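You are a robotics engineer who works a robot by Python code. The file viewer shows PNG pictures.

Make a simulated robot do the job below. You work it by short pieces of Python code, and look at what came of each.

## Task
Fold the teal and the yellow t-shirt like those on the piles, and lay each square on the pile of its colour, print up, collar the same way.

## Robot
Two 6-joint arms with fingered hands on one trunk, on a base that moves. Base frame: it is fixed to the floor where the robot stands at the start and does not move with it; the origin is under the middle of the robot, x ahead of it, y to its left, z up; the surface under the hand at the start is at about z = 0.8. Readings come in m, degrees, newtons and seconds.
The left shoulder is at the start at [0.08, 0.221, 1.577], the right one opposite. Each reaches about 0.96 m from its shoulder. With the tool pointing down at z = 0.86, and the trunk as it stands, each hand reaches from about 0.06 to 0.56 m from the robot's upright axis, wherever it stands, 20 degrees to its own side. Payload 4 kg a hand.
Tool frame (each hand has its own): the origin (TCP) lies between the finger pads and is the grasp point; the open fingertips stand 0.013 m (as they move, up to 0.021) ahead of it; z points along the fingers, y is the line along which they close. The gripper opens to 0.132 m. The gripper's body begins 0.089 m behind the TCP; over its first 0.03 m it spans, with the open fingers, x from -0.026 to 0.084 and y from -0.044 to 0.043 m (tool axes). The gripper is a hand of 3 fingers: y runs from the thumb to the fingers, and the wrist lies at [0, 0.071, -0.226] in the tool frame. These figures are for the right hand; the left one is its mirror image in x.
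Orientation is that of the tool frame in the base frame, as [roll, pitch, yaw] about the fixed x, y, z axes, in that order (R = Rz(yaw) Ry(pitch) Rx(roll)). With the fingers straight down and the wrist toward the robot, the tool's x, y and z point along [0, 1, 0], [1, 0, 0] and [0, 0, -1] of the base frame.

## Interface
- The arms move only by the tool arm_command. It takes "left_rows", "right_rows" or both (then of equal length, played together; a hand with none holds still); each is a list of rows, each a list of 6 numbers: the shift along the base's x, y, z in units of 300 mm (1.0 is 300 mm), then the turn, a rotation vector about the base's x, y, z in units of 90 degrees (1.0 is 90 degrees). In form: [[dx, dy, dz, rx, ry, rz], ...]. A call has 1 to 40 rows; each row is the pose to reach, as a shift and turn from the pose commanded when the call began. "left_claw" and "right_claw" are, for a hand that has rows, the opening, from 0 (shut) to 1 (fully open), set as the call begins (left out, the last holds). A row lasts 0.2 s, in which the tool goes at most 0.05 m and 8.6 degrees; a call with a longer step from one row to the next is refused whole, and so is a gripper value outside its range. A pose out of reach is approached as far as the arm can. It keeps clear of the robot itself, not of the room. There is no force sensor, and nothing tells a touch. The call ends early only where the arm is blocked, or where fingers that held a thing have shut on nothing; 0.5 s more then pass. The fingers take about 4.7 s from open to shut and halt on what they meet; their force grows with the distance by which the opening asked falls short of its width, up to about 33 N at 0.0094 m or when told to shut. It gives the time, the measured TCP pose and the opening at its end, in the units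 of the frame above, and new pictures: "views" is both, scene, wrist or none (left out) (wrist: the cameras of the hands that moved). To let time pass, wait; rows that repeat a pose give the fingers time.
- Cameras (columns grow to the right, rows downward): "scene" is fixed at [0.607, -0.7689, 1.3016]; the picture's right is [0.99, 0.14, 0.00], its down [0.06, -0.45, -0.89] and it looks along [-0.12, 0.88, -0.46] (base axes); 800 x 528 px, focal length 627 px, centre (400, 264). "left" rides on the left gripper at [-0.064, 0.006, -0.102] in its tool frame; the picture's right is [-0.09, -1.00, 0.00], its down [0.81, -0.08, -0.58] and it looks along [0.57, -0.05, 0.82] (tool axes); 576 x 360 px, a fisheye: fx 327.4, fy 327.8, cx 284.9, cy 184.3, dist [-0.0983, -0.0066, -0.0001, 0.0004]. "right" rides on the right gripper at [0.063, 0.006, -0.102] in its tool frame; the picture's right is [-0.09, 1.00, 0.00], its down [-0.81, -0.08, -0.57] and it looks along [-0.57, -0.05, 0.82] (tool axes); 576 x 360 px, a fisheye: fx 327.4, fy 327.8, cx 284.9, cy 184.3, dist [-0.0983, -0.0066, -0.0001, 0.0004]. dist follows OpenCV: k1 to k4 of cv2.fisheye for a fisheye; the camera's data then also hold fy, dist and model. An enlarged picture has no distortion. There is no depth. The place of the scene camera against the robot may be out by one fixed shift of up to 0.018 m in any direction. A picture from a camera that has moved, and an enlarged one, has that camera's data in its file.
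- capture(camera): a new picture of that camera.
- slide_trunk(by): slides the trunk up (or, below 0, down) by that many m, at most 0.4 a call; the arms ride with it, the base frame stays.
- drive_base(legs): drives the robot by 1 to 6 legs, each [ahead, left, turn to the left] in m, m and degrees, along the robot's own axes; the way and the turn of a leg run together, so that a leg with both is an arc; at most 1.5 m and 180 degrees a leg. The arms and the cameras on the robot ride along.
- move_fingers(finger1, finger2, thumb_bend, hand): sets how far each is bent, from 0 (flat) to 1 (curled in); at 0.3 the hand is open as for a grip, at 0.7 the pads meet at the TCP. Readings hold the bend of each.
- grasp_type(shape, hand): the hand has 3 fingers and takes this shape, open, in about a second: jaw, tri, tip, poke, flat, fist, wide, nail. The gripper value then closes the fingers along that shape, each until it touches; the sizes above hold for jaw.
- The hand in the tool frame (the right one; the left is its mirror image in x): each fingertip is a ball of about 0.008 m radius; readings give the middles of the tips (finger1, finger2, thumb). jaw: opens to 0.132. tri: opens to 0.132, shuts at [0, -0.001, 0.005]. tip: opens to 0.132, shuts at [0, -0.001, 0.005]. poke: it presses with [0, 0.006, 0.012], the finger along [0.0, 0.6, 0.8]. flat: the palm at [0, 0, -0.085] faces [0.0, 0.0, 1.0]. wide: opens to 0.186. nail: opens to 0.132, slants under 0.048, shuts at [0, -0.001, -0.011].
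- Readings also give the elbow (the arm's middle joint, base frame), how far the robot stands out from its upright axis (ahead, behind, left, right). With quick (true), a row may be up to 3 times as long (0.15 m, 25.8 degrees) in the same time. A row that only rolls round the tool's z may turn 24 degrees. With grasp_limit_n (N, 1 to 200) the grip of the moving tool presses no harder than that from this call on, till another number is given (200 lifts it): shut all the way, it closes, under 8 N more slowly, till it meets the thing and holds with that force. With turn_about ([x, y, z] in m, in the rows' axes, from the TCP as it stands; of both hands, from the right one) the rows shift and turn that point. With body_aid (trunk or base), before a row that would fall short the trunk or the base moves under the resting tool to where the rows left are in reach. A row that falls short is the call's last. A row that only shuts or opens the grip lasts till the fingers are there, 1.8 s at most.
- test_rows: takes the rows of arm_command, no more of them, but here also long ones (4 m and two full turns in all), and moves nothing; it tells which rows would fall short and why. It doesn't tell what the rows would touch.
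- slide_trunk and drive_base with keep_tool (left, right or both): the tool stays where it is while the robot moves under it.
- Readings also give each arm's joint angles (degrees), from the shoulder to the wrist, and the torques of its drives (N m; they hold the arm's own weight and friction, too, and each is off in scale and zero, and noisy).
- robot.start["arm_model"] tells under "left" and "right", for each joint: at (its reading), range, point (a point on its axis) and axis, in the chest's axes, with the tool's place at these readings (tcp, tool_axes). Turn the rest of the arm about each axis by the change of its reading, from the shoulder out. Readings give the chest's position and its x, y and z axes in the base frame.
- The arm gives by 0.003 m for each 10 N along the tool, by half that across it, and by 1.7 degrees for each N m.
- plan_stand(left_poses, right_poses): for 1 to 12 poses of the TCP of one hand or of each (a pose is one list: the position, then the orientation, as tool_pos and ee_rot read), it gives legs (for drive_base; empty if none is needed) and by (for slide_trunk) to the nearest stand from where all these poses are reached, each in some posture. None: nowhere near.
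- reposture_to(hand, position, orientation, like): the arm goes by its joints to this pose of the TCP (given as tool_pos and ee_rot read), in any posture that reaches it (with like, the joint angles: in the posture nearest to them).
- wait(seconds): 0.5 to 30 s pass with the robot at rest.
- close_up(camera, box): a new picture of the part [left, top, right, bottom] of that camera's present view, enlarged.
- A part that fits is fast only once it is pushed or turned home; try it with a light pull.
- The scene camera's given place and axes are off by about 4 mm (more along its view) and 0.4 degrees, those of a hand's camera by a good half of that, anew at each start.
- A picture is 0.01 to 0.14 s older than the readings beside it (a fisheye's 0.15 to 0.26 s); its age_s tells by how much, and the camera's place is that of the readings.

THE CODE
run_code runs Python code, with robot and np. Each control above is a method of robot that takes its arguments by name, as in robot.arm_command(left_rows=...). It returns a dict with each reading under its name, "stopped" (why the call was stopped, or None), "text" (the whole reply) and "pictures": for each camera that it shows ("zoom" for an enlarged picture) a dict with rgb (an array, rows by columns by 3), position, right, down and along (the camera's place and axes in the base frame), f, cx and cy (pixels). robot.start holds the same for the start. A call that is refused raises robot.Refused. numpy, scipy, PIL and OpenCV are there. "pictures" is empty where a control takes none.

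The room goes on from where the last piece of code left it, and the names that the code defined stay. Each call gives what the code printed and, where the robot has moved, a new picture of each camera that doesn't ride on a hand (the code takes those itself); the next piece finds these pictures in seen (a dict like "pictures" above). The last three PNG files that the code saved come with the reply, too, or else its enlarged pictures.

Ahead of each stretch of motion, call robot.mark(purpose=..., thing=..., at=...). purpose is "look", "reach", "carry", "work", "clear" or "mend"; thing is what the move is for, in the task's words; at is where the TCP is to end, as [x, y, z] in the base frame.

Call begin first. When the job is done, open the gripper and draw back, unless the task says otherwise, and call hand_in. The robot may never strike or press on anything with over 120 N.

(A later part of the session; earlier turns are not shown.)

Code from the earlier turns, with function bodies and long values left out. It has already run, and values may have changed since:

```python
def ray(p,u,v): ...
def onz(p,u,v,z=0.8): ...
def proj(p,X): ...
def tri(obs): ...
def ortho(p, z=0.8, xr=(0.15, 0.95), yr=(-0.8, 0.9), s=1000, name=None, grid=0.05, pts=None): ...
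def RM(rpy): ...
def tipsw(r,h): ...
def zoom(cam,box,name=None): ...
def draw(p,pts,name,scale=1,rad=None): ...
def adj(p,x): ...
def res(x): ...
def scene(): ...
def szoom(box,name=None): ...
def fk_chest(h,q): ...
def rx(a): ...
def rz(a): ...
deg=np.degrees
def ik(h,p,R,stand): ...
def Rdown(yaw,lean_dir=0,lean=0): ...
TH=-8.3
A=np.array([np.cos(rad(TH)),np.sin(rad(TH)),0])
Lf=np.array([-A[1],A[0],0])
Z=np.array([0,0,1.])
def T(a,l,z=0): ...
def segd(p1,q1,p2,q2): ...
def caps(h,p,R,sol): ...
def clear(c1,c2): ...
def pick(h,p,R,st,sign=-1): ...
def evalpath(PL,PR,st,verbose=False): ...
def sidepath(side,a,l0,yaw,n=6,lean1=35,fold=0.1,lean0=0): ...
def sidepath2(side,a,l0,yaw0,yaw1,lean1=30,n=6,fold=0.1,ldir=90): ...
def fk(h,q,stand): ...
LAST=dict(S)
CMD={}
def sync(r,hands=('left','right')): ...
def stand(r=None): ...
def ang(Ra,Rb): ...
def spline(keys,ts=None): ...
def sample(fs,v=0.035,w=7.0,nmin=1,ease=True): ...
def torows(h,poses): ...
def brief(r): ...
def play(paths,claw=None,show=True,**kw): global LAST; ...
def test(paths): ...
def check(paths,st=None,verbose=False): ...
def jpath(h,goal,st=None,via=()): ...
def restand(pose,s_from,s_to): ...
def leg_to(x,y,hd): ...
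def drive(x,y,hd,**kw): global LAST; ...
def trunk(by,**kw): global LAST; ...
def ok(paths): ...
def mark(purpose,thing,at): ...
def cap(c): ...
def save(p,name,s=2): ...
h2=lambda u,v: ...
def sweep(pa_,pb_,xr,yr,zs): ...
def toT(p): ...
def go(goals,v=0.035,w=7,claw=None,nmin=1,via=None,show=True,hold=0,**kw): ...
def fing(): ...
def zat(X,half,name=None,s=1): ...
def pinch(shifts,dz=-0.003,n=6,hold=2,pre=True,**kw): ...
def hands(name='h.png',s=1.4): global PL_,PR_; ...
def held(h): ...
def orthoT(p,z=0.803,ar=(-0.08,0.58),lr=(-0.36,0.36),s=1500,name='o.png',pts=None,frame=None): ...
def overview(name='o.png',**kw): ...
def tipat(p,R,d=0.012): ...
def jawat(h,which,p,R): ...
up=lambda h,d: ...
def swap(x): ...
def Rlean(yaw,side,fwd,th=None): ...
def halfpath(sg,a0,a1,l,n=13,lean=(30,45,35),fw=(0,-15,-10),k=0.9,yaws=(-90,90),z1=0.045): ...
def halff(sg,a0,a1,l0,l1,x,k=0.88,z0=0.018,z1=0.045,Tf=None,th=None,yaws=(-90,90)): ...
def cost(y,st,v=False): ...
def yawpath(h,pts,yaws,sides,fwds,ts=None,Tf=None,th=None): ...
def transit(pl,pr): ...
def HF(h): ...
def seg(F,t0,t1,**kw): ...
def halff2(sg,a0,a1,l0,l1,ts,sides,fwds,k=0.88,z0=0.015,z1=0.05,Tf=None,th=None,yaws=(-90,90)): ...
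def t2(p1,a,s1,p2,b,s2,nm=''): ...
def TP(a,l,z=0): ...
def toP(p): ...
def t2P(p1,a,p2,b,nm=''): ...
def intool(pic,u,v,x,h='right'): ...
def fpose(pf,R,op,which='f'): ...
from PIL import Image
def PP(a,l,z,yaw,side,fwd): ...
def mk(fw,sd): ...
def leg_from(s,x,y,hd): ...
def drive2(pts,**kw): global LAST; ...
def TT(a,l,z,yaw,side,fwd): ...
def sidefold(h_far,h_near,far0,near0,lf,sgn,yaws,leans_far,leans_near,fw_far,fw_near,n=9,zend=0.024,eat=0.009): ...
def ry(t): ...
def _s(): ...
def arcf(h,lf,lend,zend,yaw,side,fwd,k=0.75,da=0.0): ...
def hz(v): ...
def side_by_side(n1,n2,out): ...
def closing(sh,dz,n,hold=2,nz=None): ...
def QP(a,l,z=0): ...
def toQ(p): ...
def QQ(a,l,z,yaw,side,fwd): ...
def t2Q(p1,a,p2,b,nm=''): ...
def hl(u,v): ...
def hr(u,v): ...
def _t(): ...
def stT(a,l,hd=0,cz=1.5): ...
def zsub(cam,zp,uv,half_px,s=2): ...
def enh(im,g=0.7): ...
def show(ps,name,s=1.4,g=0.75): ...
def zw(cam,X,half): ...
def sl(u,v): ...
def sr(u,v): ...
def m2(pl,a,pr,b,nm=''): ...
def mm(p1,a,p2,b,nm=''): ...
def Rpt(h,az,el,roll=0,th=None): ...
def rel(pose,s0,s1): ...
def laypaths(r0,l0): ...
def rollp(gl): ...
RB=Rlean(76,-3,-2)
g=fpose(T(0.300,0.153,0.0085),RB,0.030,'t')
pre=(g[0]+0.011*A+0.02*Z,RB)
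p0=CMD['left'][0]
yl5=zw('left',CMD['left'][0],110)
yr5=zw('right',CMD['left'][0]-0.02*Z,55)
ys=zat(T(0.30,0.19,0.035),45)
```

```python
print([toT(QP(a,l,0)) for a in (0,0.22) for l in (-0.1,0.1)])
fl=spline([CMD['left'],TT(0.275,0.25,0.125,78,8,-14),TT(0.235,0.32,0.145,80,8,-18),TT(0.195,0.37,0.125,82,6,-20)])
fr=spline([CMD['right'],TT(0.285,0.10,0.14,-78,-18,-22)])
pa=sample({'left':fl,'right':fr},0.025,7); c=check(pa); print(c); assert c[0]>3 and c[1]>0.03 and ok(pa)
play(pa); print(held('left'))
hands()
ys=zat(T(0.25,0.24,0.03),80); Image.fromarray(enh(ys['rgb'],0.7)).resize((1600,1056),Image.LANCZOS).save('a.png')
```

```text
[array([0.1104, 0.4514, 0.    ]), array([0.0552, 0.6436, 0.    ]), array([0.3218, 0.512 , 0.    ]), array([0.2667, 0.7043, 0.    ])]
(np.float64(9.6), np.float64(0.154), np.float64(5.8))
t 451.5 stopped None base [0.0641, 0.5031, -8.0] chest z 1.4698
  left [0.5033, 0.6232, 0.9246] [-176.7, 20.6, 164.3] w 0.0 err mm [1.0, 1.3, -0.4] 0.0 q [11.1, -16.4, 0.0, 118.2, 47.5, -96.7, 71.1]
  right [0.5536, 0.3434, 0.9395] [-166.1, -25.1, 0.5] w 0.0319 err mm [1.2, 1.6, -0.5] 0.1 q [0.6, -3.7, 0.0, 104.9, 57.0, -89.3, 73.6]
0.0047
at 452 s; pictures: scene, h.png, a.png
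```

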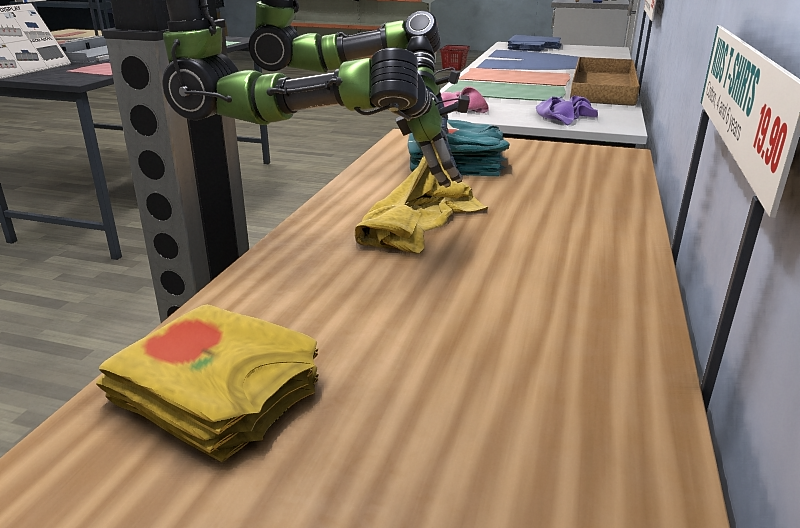

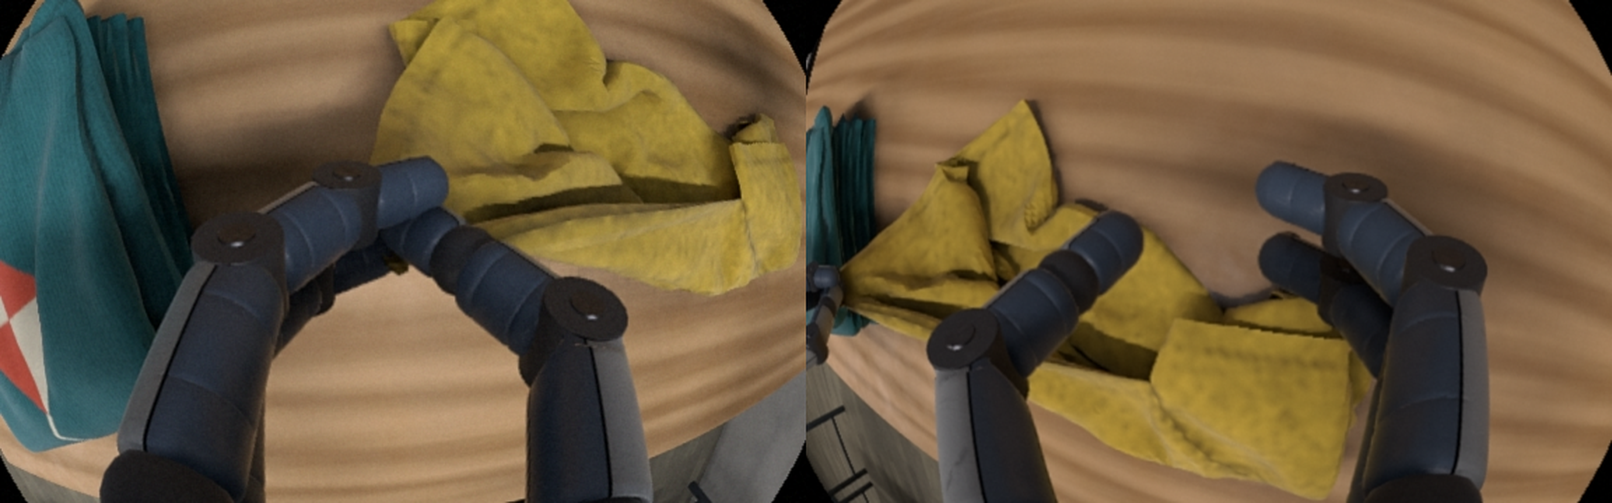

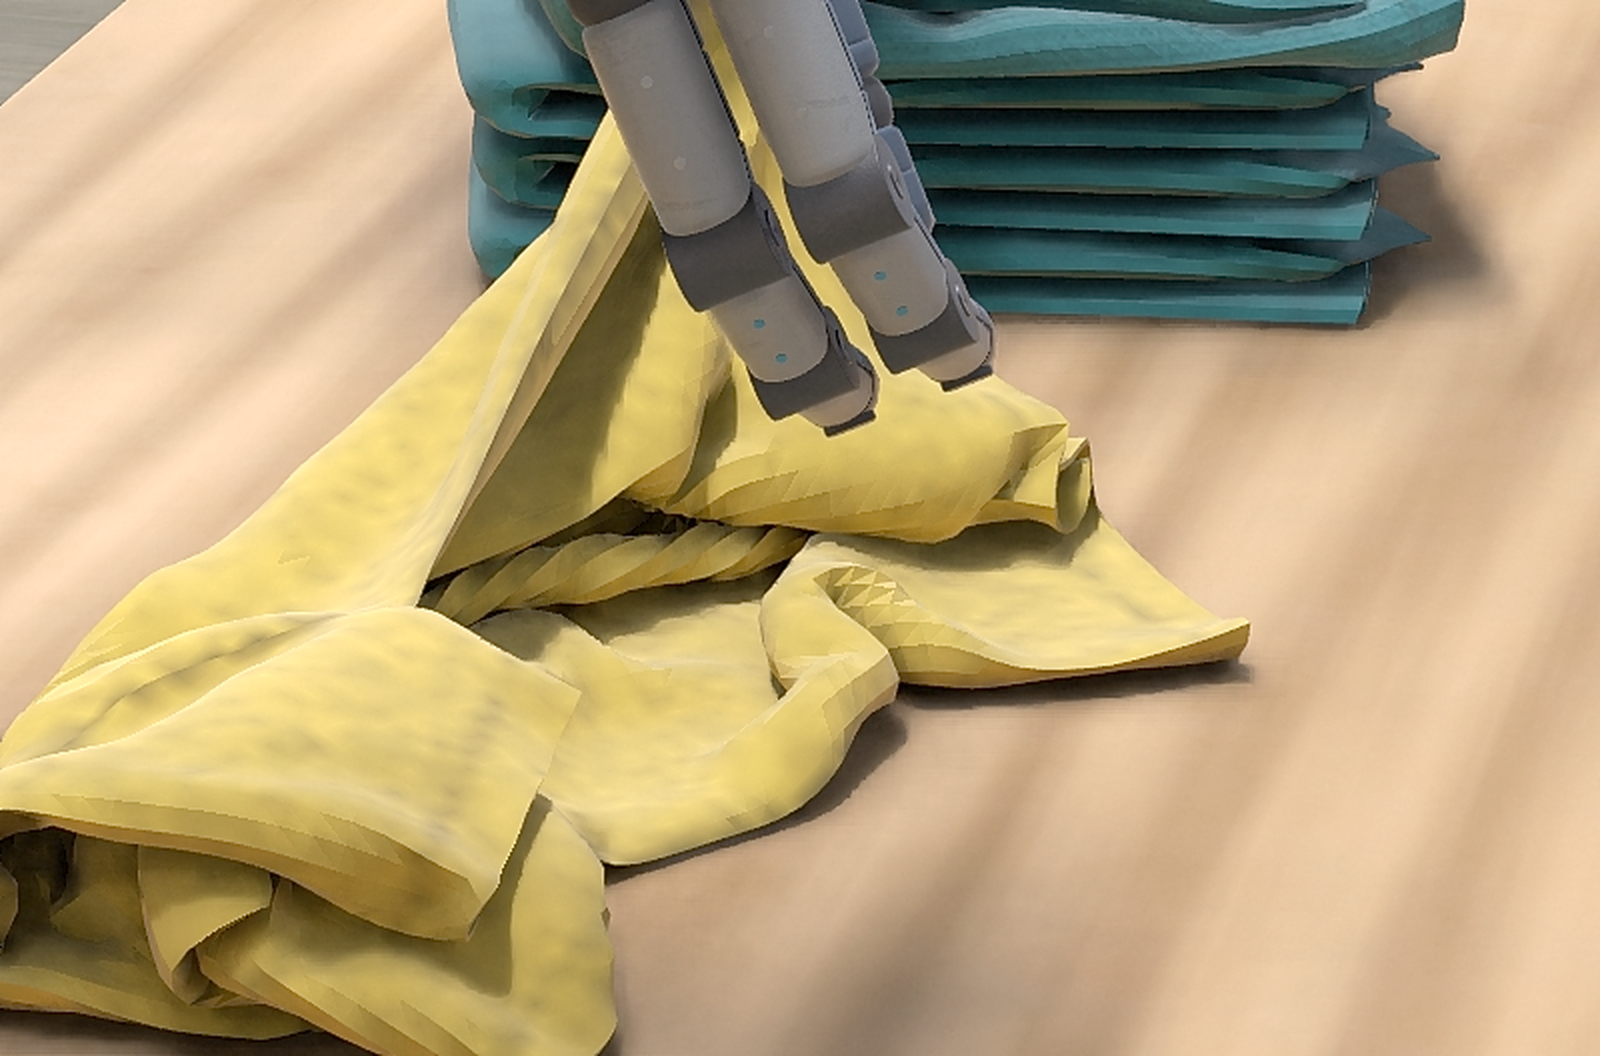

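```python
Cc=onz(PR_,*hr(1025,100),0.812); print(toT(Cc),toT(onz(PR_,*hr(1050,160),0.805)),toT(onz(PR_,*hr(985,135),0.805)))
PRb=PR_
mark('reach','yellow t-shirt',Cc)
go({'right':TT(0.315,0.235,0.075,-68,-8,-14)},v=0.03)
yr6=zw('right',Cc,100); yl6=zw('left',Cc,60); show([yl6,yr6],'a.png')
```

```text
[0.3279 0.2704 0.012 ] [0.2889 0.2454 0.005 ] [0.3015 0.3109 0.005 ]
t 454.3 stopped None base [0.0641, 0.5032, -8.0] chest z 1.4698
  left [0.5034, 0.6234, 0.9242] [-176.7, 20.5, 164.3] w 0.0 err mm [1.1, 1.5, -0.8] 0.1 q [11.0, -16.5, 0.0, 118.2, 47.4, -96.7, 71.2]
  right [0.6026, 0.4728, 0.8742] [-177.9, -15.9, 13.4] w 0.0319 err mm [1.0, 1.8, -0.8] 0.1 q [-21.8, 11.9, 0.0, 80.9, 42.8, -80.1, 81.2]
at 454 s; pictures: scene, a.png
```

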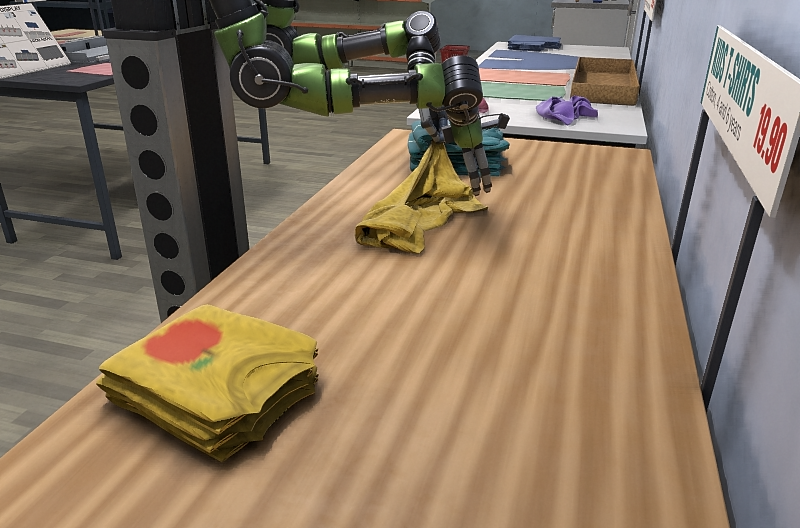

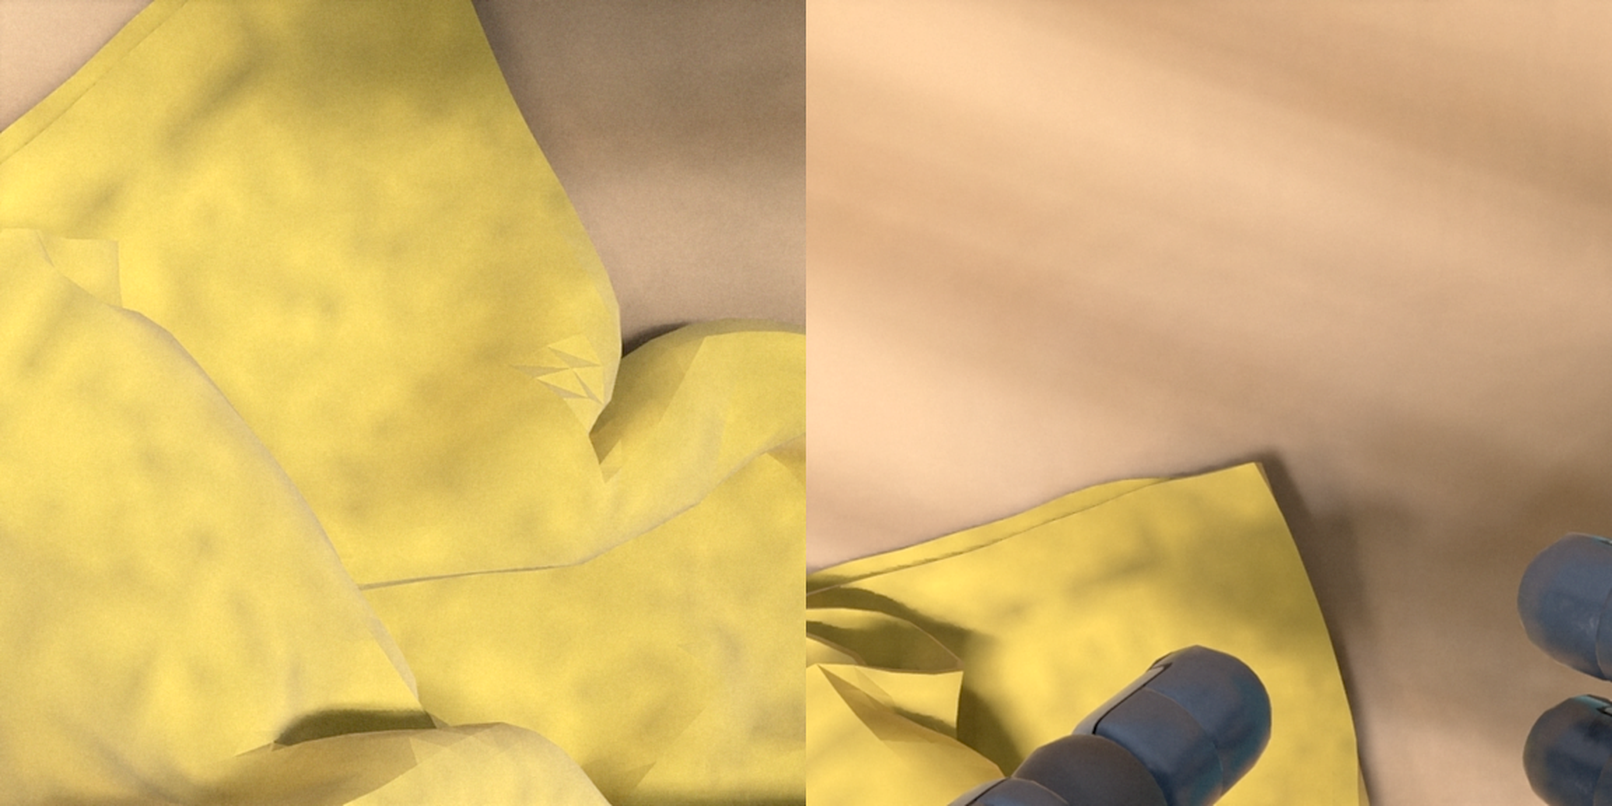

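```python
X,e=tri([(PRb,*hr(1025,100)),(yr6,*sr(1257,463))]); print(toT(X),e)
c0=onz(yr6,*sr(1257,463),0.81); c1=onz(yr6,*sr(1335,650),0.806); c2=onz(yr6,*sr(1000,530),0.805)
print(toT(c0),toT(c1),toT(c2))
sd=hz(c1-c0); print('seam dir',deg(np.arctan2(sd@Lf,sd@A)))
nrm=np.array([-sd[1],sd[0],0]); 
if nrm@Lf>0: nrm=-nrm
ywC=deg(np.arctan2(nrm@Lf,nrm@A)); print('outward',ywC)
RC=Rdown(TH+ywC,TH+ywC,4)
fb=c0+0.024*sd+0.012*nrm; fb[2]=0.8085
g=fpose(fb,RC,0.032); print(toT(g[0]),evalpath([CMD['left']],[g],stand(),True))
```

```text
[0.3285 0.2725 0.0092] [0.0004 0.0004]
[0.329  0.2722 0.01  ] [0.3002 0.2504 0.006 ] [0.3025 0.3159 0.005 ]
seam dir -142.8979993505083
outward -52.897999350508286
0 {'left': [11, -16, 118, 48, -96, 71], 'right': [-25, 31, 42, 43, -86, 70]} 0.069
[0.3029 0.2669 0.0152] (np.float64(18.6), np.float64(0.069), 0)
at 454 s; pictures: none, as the robot has not moved
```

```python
g=(g[0]-0.001*Z,RC)
go({'right':g},via={'right':[(g[0]+0.022*Z,RC)]},v=0.022,show=False)
print([toT(x) for x in tipsw(LAST,'right')])
closing({'right':-0.017*nrm},-0.002,7,hold=2,nz=2)
print(held('right'))
yr6=zw('right',CMD['right'][0],110); show([yr6],'a.png')
```

```text
[array([0.3265, 0.2586, 0.009 ]), array([0.3081, 0.2427, 0.0089]), array([0.2884, 0.2885, 0.013 ])]
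t 458.4 stopped None base [0.0641, 0.5031, -8.0] chest z 1.4698
  left [0.5032, 0.6234, 0.9242] [-176.7, 20.5, 164.3] w 0.0 err mm [0.9, 1.5, -0.8] 0.1 q [11.0, -16.5, 0.0, 118.2, 47.4, -96.7, 71.2]
  right [0.5891, 0.5199, 0.8149] [-176.2, -0.1, 28.8] w 0.0 err mm [3.1, 0.6, 2.7] 0.2 q [-26.5, 30.4, 0.0, 43.9, 43.1, -85.5, 71.6]
0.0135
at 459 s; pictures: scene, a.png
```

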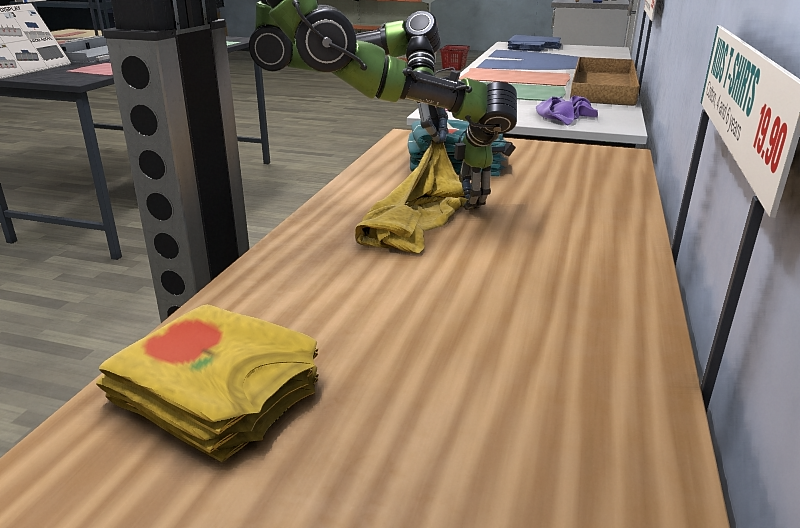

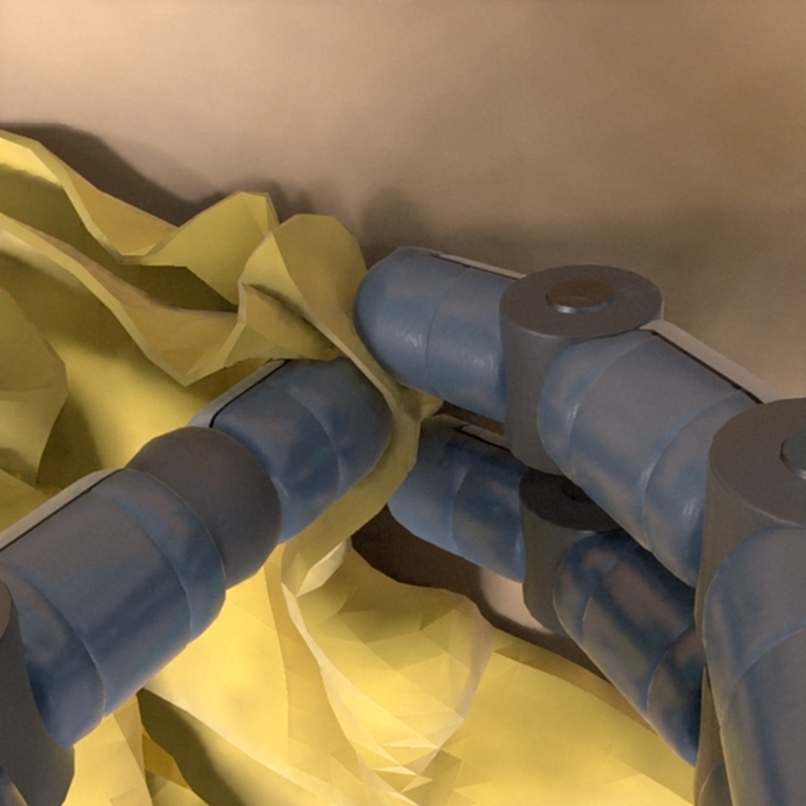

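```python
mark('work','yellow t-shirt',T(0.30,0.03,0.06))
fl=spline([CMD['left'],TT(0.22,0.33,0.17,82,12,-22),TT(0.26,0.285,0.10,84,20,-16),TT(0.30,0.30,0.02,86,24,-8)])
fr=spline([CMD['right'],TT(0.30,0.18,0.13,-68,-12,-16),TT(0.285,0.07,0.12,-80,-18,-22),TT(0.315,0.045,0.07,-85,-20,-22)])
pa=sample({'left':fl,'right':fr},0.025,7); c=check(pa); print(c,[round(float(np.linalg.norm(a[0]-b[0])),3) for a,b in zip(pa['left'],pa['right'])]); assert c[0]>3 and c[1]>0.02 and ok(pa)
play(pa); print(held('left'),held('right'))
hands()
ys=zat(T(0.22,0.17,0.03),100); Image.fromarray(enh(ys['rgb'],0.7)).resize((1600,1056),Image.LANCZOS).save('a.png')
```

```text
(np.float64(17.5), np.float64(0.054), np.float64(11.5)) [0.173, 0.171, 0.169, 0.169, 0.17, 0.172, 0.175, 0.18, 0.187, 0.196, 0.208, 0.221, 0.233, 0.245, 0.255, 0.26]
t 462.6 stopped None base [0.0641, 0.5031, -8.0] chest z 1.4698
  left [0.5975, 0.5388, 0.8191] [-156.2, 9.6, 169.9] w 0.0 err mm [1.4, 1.3, -0.9] 0.4 q [6.3, 8.1, 0.0, 69.9, 64.0, -87.9, 66.9]
  right [0.5746, 0.2831, 0.8696] [-161.2, -23.4, -7.2] w 0.0 err mm [0.5, 0.1, -0.4] 0.3 q [9.9, 0.9, 0.0, 87.1, 61.7, -86.7, 62.6]
0.0034 0.012
at 463 s; pictures: scene, h.png, a.png
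```

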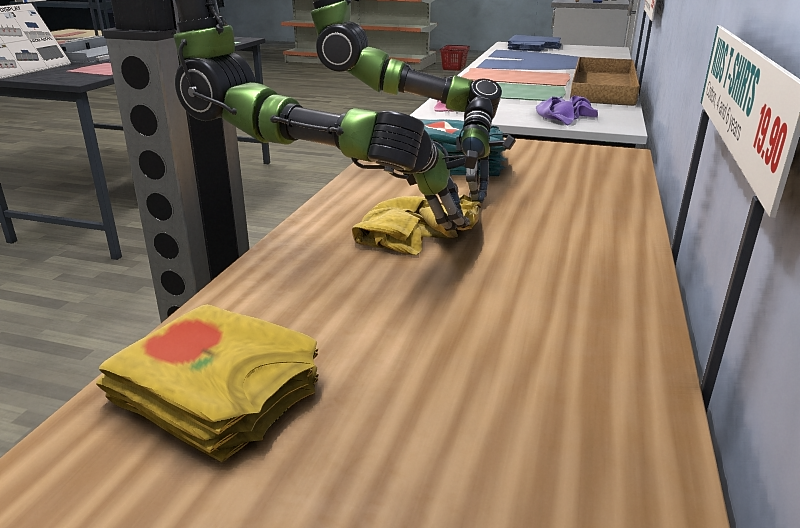

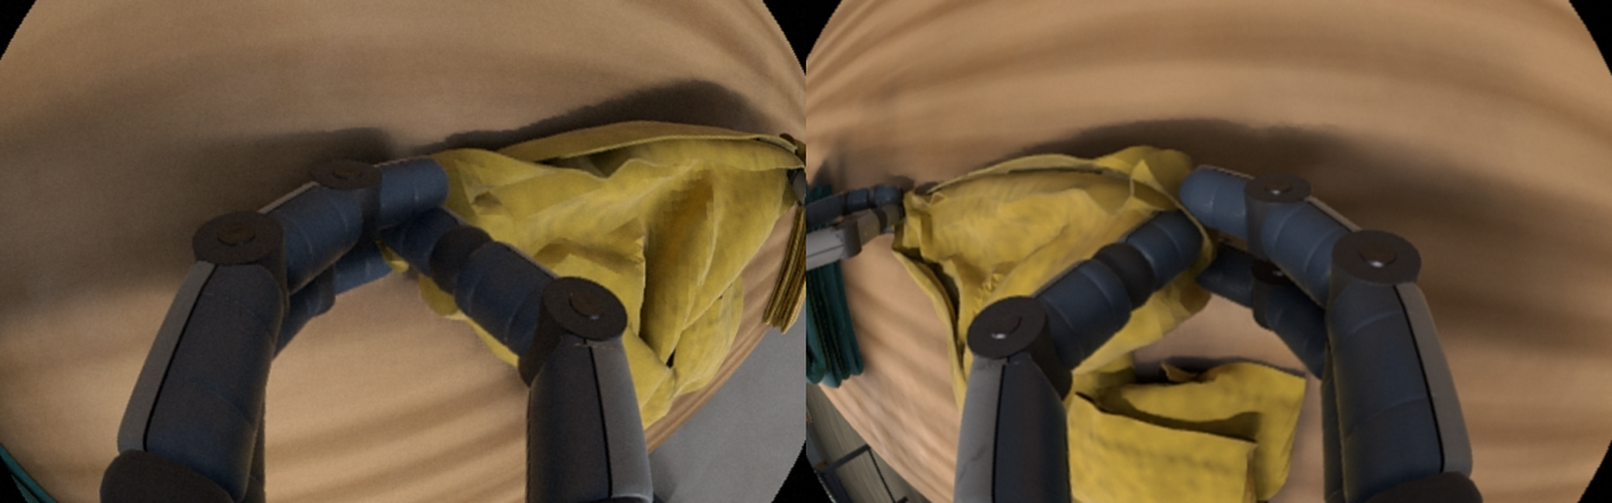

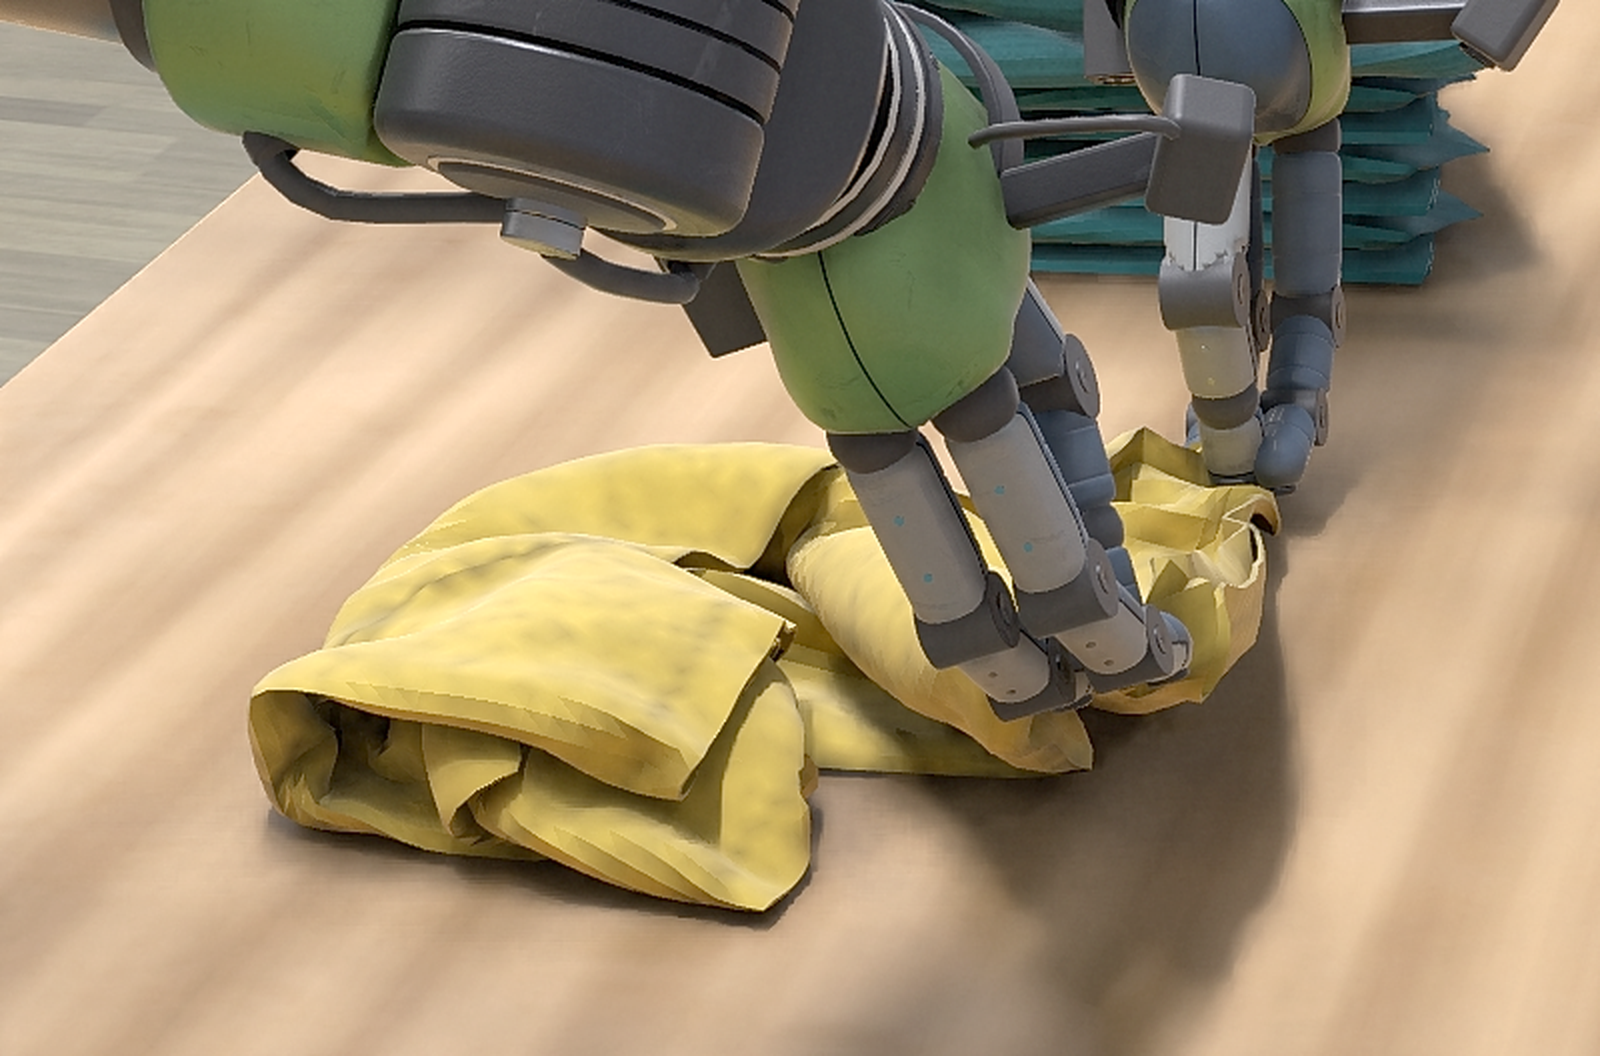

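```python
mark('mend','yellow t-shirt',T(0.285,0.28,0.014))
pl,Rl=CMD['left']; pr,Rr=CMD['right']
gl=TT(0.29,0.295,0.06,86,10,-8); gr=(pr+0.012*Lf-0.025*Z,Rr)
fl=spline([(pl,Rl),(pl+0.004*Lf+0.012*Z,Rl),gl]); fr=spline([(pr,Rr),gr])
pa={'left':[(pl,Rl)]*4+[fl(s) for s in (0.25,0.5,0.75,0.92,1)],'right':[fr(s) for s in (0.4,0.8,1,1,1,1,1,1,1)]}
assert ok(pa); play(pa,claw={'left':0.034})
yl7=zw('left',T(0.28,0.28,0.01),130); yr7=zw('right',T(0.28,0.28,0.01),55); show([yl7,yr7],'a.png')
ys=zat(T(0.27,0.27,0.02),45); Image.fromarray(enh(ys['rgb'],0.7)).resize((1600,1056),Image.LANCZOS).save('b.png')
```

```text
t 465.2 stopped None base [0.0641, 0.5032, -8.0] chest z 1.4698
  left [0.5869, 0.5356, 0.8599] [-170.4, 8.5, 168.5] w 0.035 err mm [1.4, 1.6, -0.1] 0.2 q [-0.9, 3.4, 0.0, 88.1, 50.0, -87.3, 83.0]
  right [0.5771, 0.295, 0.8446] [-160.8, -23.2, -7.3] w 0.0 err mm [1.2, 0.1, -0.4] 0.1 q [8.3, 1.6, 0.0, 82.0, 62.4, -83.4, 59.6]
at 465 s; pictures: scene, a.png, b.png
```

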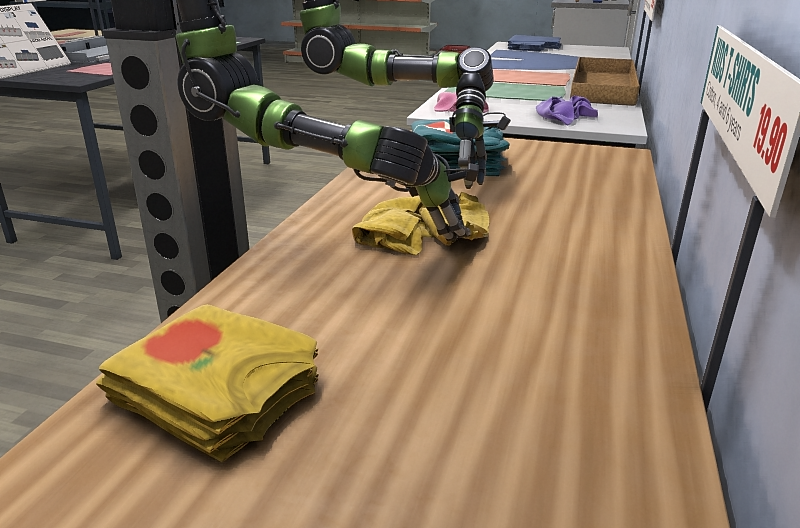

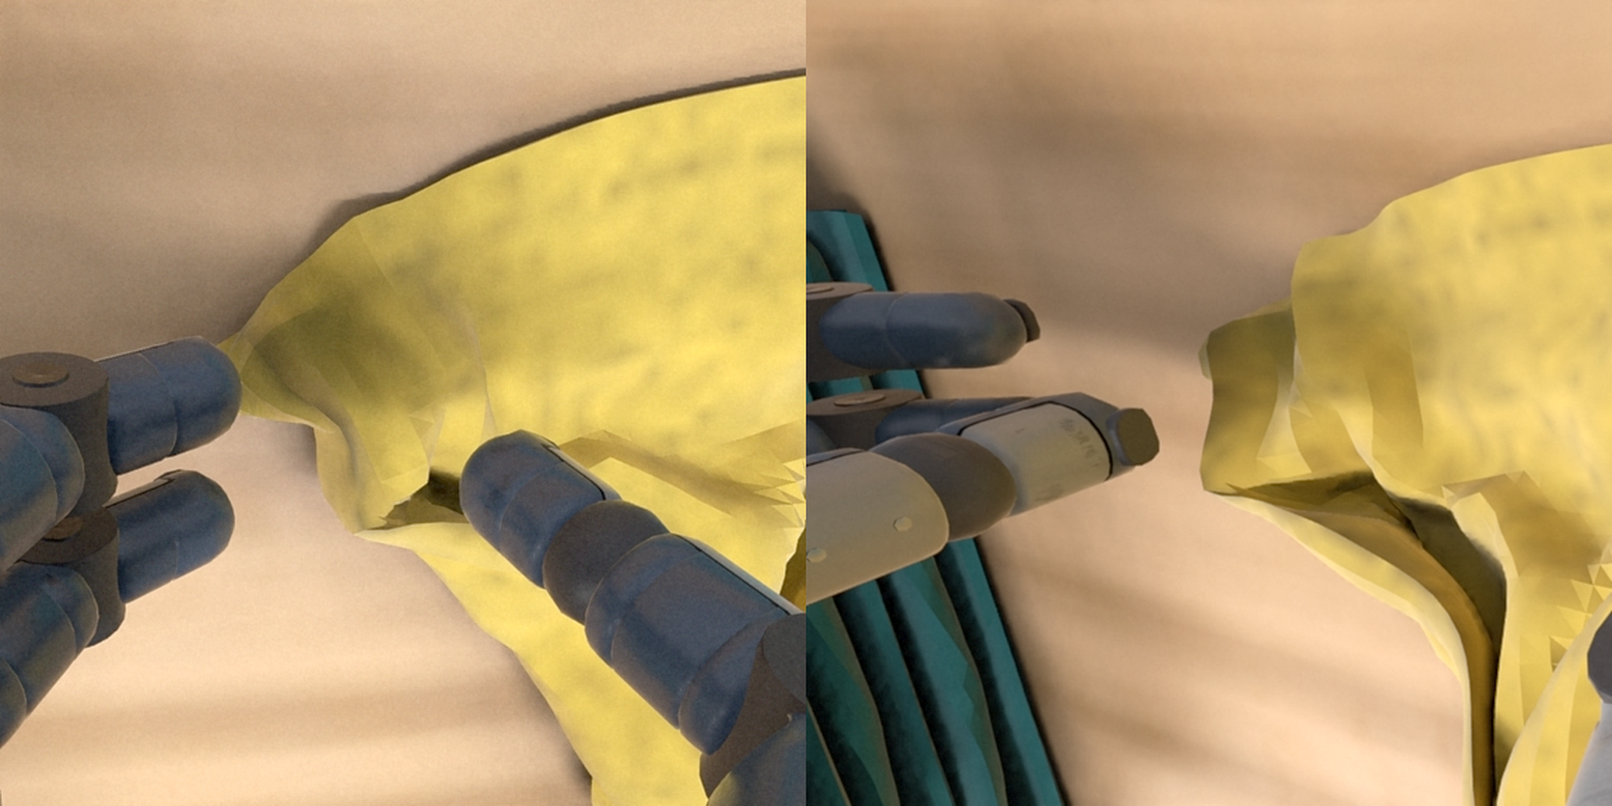

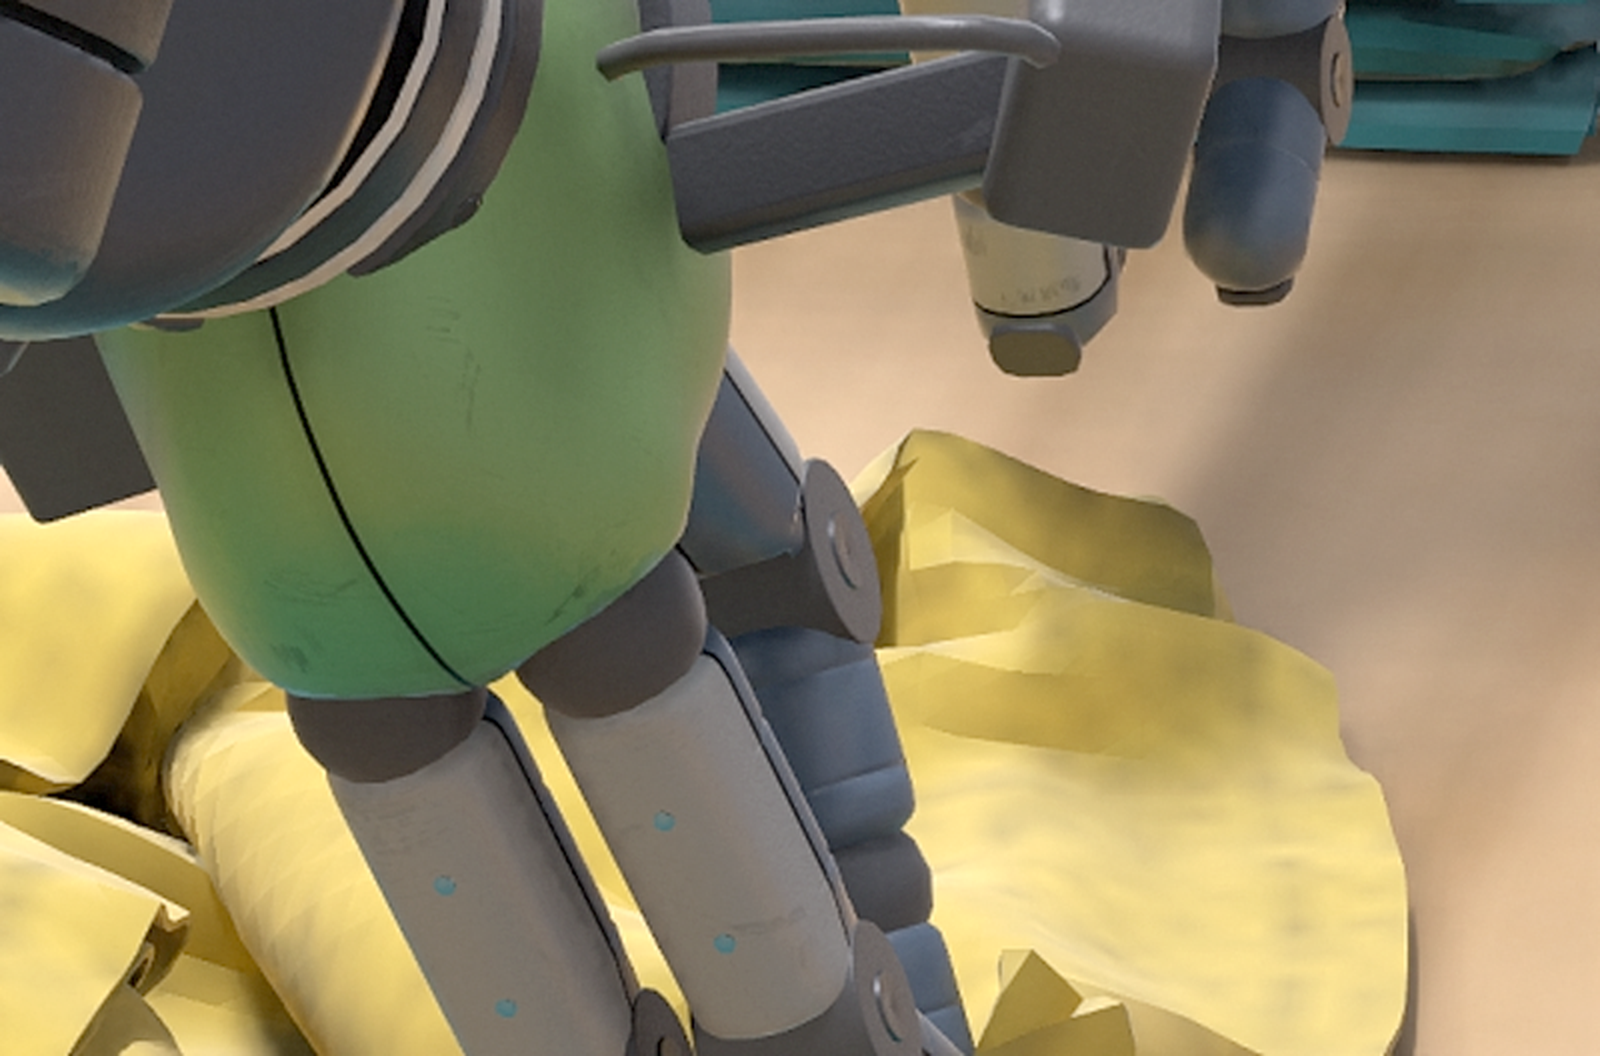

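```python
m2(yl7,(355,531),yr7,(1203,488),'seam kink')
m2(yl7,(220,345),yr7,(1203,345),'tip?')
m2(yl7,(355,218),yr7,(1305,243),'hem bump')
m2(yl7,(245,412),yr7,(1206,375),'tip near')
for uv,z in [((220,345),0.005),((220,345),0.02),((245,412),0.015),((317,430),0.02),((325,500),0.025),((270,295),0.005)]:
    print(uv,z,toT(onz(yl7,*sl(*uv),0.8+z)))
yl8=zw('left',T(0.28,0.30,0.015),60); show([yl8],'a.png',2)
```

```text
seam kink [0.2683 0.29   0.0295] [0.0018 0.0018]
tip? [0.2989 0.3135 0.0137] [0.0046 0.0046]
hem bump [0.3224 0.2865 0.0058] [0.0026 0.0026]
tip near [0.2895 0.3097 0.0165] [0.0016 0.0016]
(220, 345) 0.005 [0.3015 0.3135 0.005 ]
(220, 345) 0.02 [0.3051 0.3138 0.02  ]
(245, 412) 0.015 [0.2907 0.3097 0.015 ]
(317, 430) 0.02 [0.2881 0.2962 0.02  ]
(325, 500) 0.025 [0.2754 0.2954 0.025 ]
(270, 295) 0.005 [0.311  0.3032 0.005 ]
at 465 s; pictures: a.png
```

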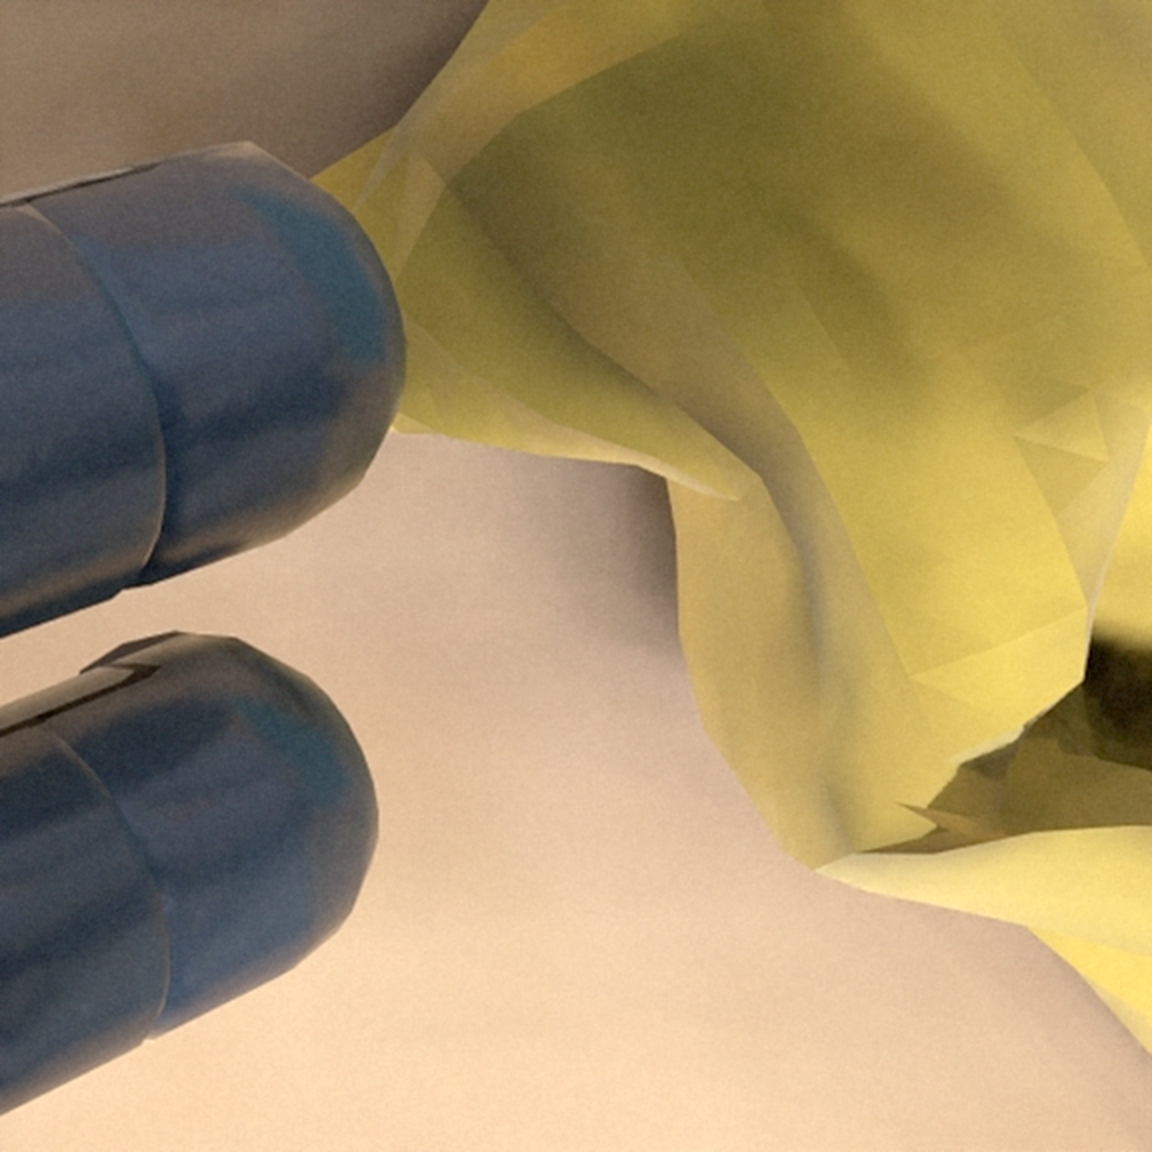

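```python
RB=Rlean(94,4,-1)
g=fpose(T(0.293,0.327,0.008),RB,0.035)
print(toT(g[0]),evalpath([g],[CMD['right']],stand(),True))
go({'left':g},via={'left':[(g[0]+0.024*Z+0.002*Lf,RB)]},v=0.02,show=False)
print([toT(x) for x in tipsw(LAST,'left')])
yl7=zw('left',CMD['left'][0],110)
closing({'left':-0.015*hz(RB[:,1])},-0.002,7,hold=2,nz=2)
print(held('left'),held('right'))
yl8=zw('left',CMD['left'][0],110); show([yl7,yl8],'a.png')
```

```text
0 {'left': [-3, 8, 77, 45, -81, 91], 'right': [8, 2, 82, 62, -83, 59]} 0.177
[0.2947 0.302  0.0148] (np.float64(31.8), np.float64(0.177), 0)
[array([0.3052, 0.3299, 0.01  ]), array([0.2812, 0.3289, 0.0093]), array([0.2963, 0.2783, 0.0138])]
t 469.1 stopped None base [0.0641, 0.5032, -8.0] chest z 1.4699
  left [0.5922, 0.5276, 0.8162] [-176.2, 0.9, 175.8] w 0.0 err mm [2.2, 2.3, 3.4] 0.3 q [-5.1, 8.1, 0.0, 77.0, 43.9, -79.7, 92.4]
  right [0.5766, 0.2954, 0.8448] [-160.8, -23.2, -7.3] w 0.0 err mm [0.7, 0.5, -0.2] 0.1 q [8.3, 1.6, 0.0, 81.9, 62.4, -83.3, 59.6]
0.0155 0.012
at 469 s; pictures: scene, a.png
```

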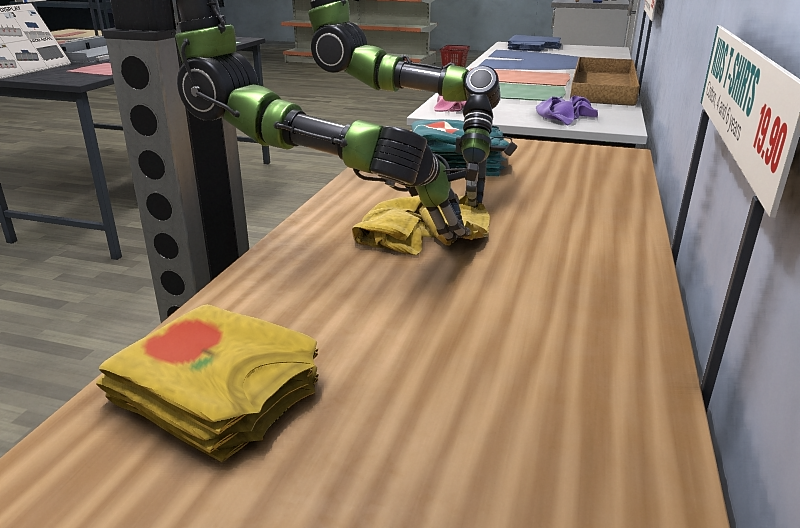

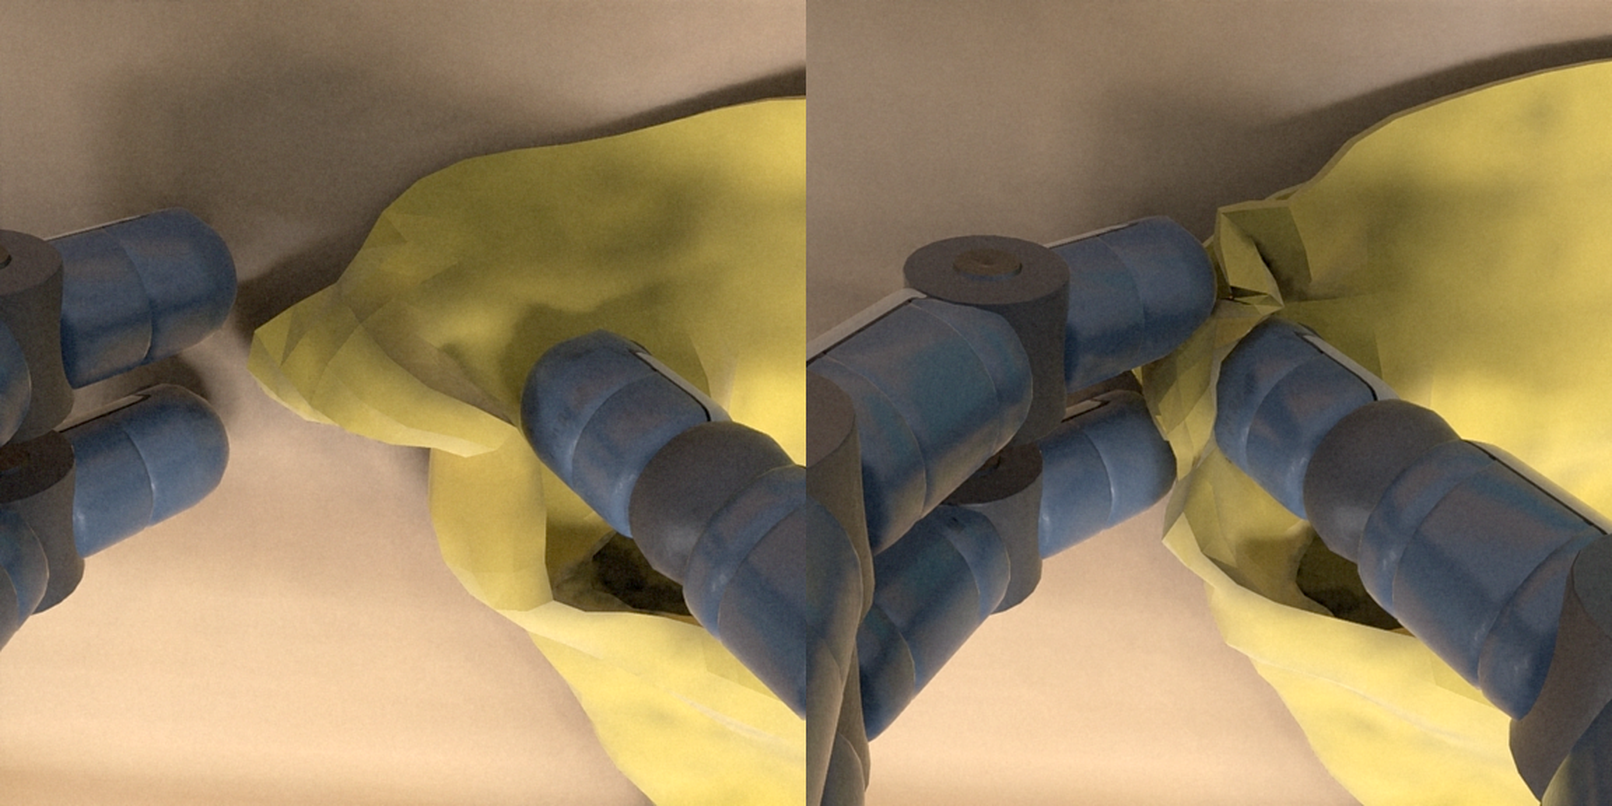

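```python
print(toT([*stand()[:2],0.8]), toT(CMD['left'][0]), toT(CMD['right'][0]))
lc=toT([*stand()[:2],0.8])[1]
fs={}
for h,s in (('left',1),('right',-1)):
    fs[h]=spline([CMD[h],TT(0.275,0.175+s*0.12,0.17,s*90,s*16,-28),TT(0.25,lc+s*0.125,0.43,s*90,s*20,-62)],[0,0.38,1])
pa=sample(fs,0.032,7); c=check(pa); print(c); assert c[0]>3 and c[1]>0.02 and ok(pa)
mark('work','yellow t-shirt',T(0.25,lc,0.43))
play(pa); print(held('left'),held('right'))
hands()
ys=zat(T(0.25,0.19,0.2),160); Image.fromarray(enh(ys['rgb'],0.7)).resize((1600,1056),Image.LANCZOS).save('a.png')
```

```text
[-0.2215  0.1892  0.    ] [0.2957 0.287  0.0128] [0.315 0.057 0.045]
(np.float64(-2.1), np.float64(0.163), np.float64(9.0))
Traceback (most recent call last):
  File "code230", line 6, in <module>
    pa=sample(fs,0.032,7); c=check(pa); print(c); assert c[0]>3 and c[1]>0.02 and ok(pa)
                                                         ^^^^^^^^^^^^^^^^^^^^^^^^^^^^^^^
AssertionError
at 469 s; pictures: none, as the robot has not moved
```

```python
def liftp(a,z,sd,fw):
    fs={}
    for h,s in (('left',1),('right',-1)):
        fs[h]=spline([CMD[h],TT(0.29,0.175+s*0.12,0.16,s*90,s*14,-28),TT(a,lc+s*0.125,z,s*90,s*sd,fw)],[0,0.38,1])
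    return sample(fs,0.032,7)
for a,z,sd,fw in [(0.30,0.40,16,-58),(0.33,0.42,14,-58),(0.32,0.40,20,-50)]:
    print(a,z,sd,fw,check(liftp(a,z,sd,fw)))
```

```text
0.3 0.4 16 -58 (np.float64(6.2), np.float64(0.163), np.float64(8.9))
0.33 0.42 14 -58 (np.float64(8.3), np.float64(0.163), np.float64(8.9))
0.32 0.4 20 -50 (np.float64(11.2), np.float64(0.163), np.float64(9.1))
at 469 s; pictures: none, as the robot has not moved
```

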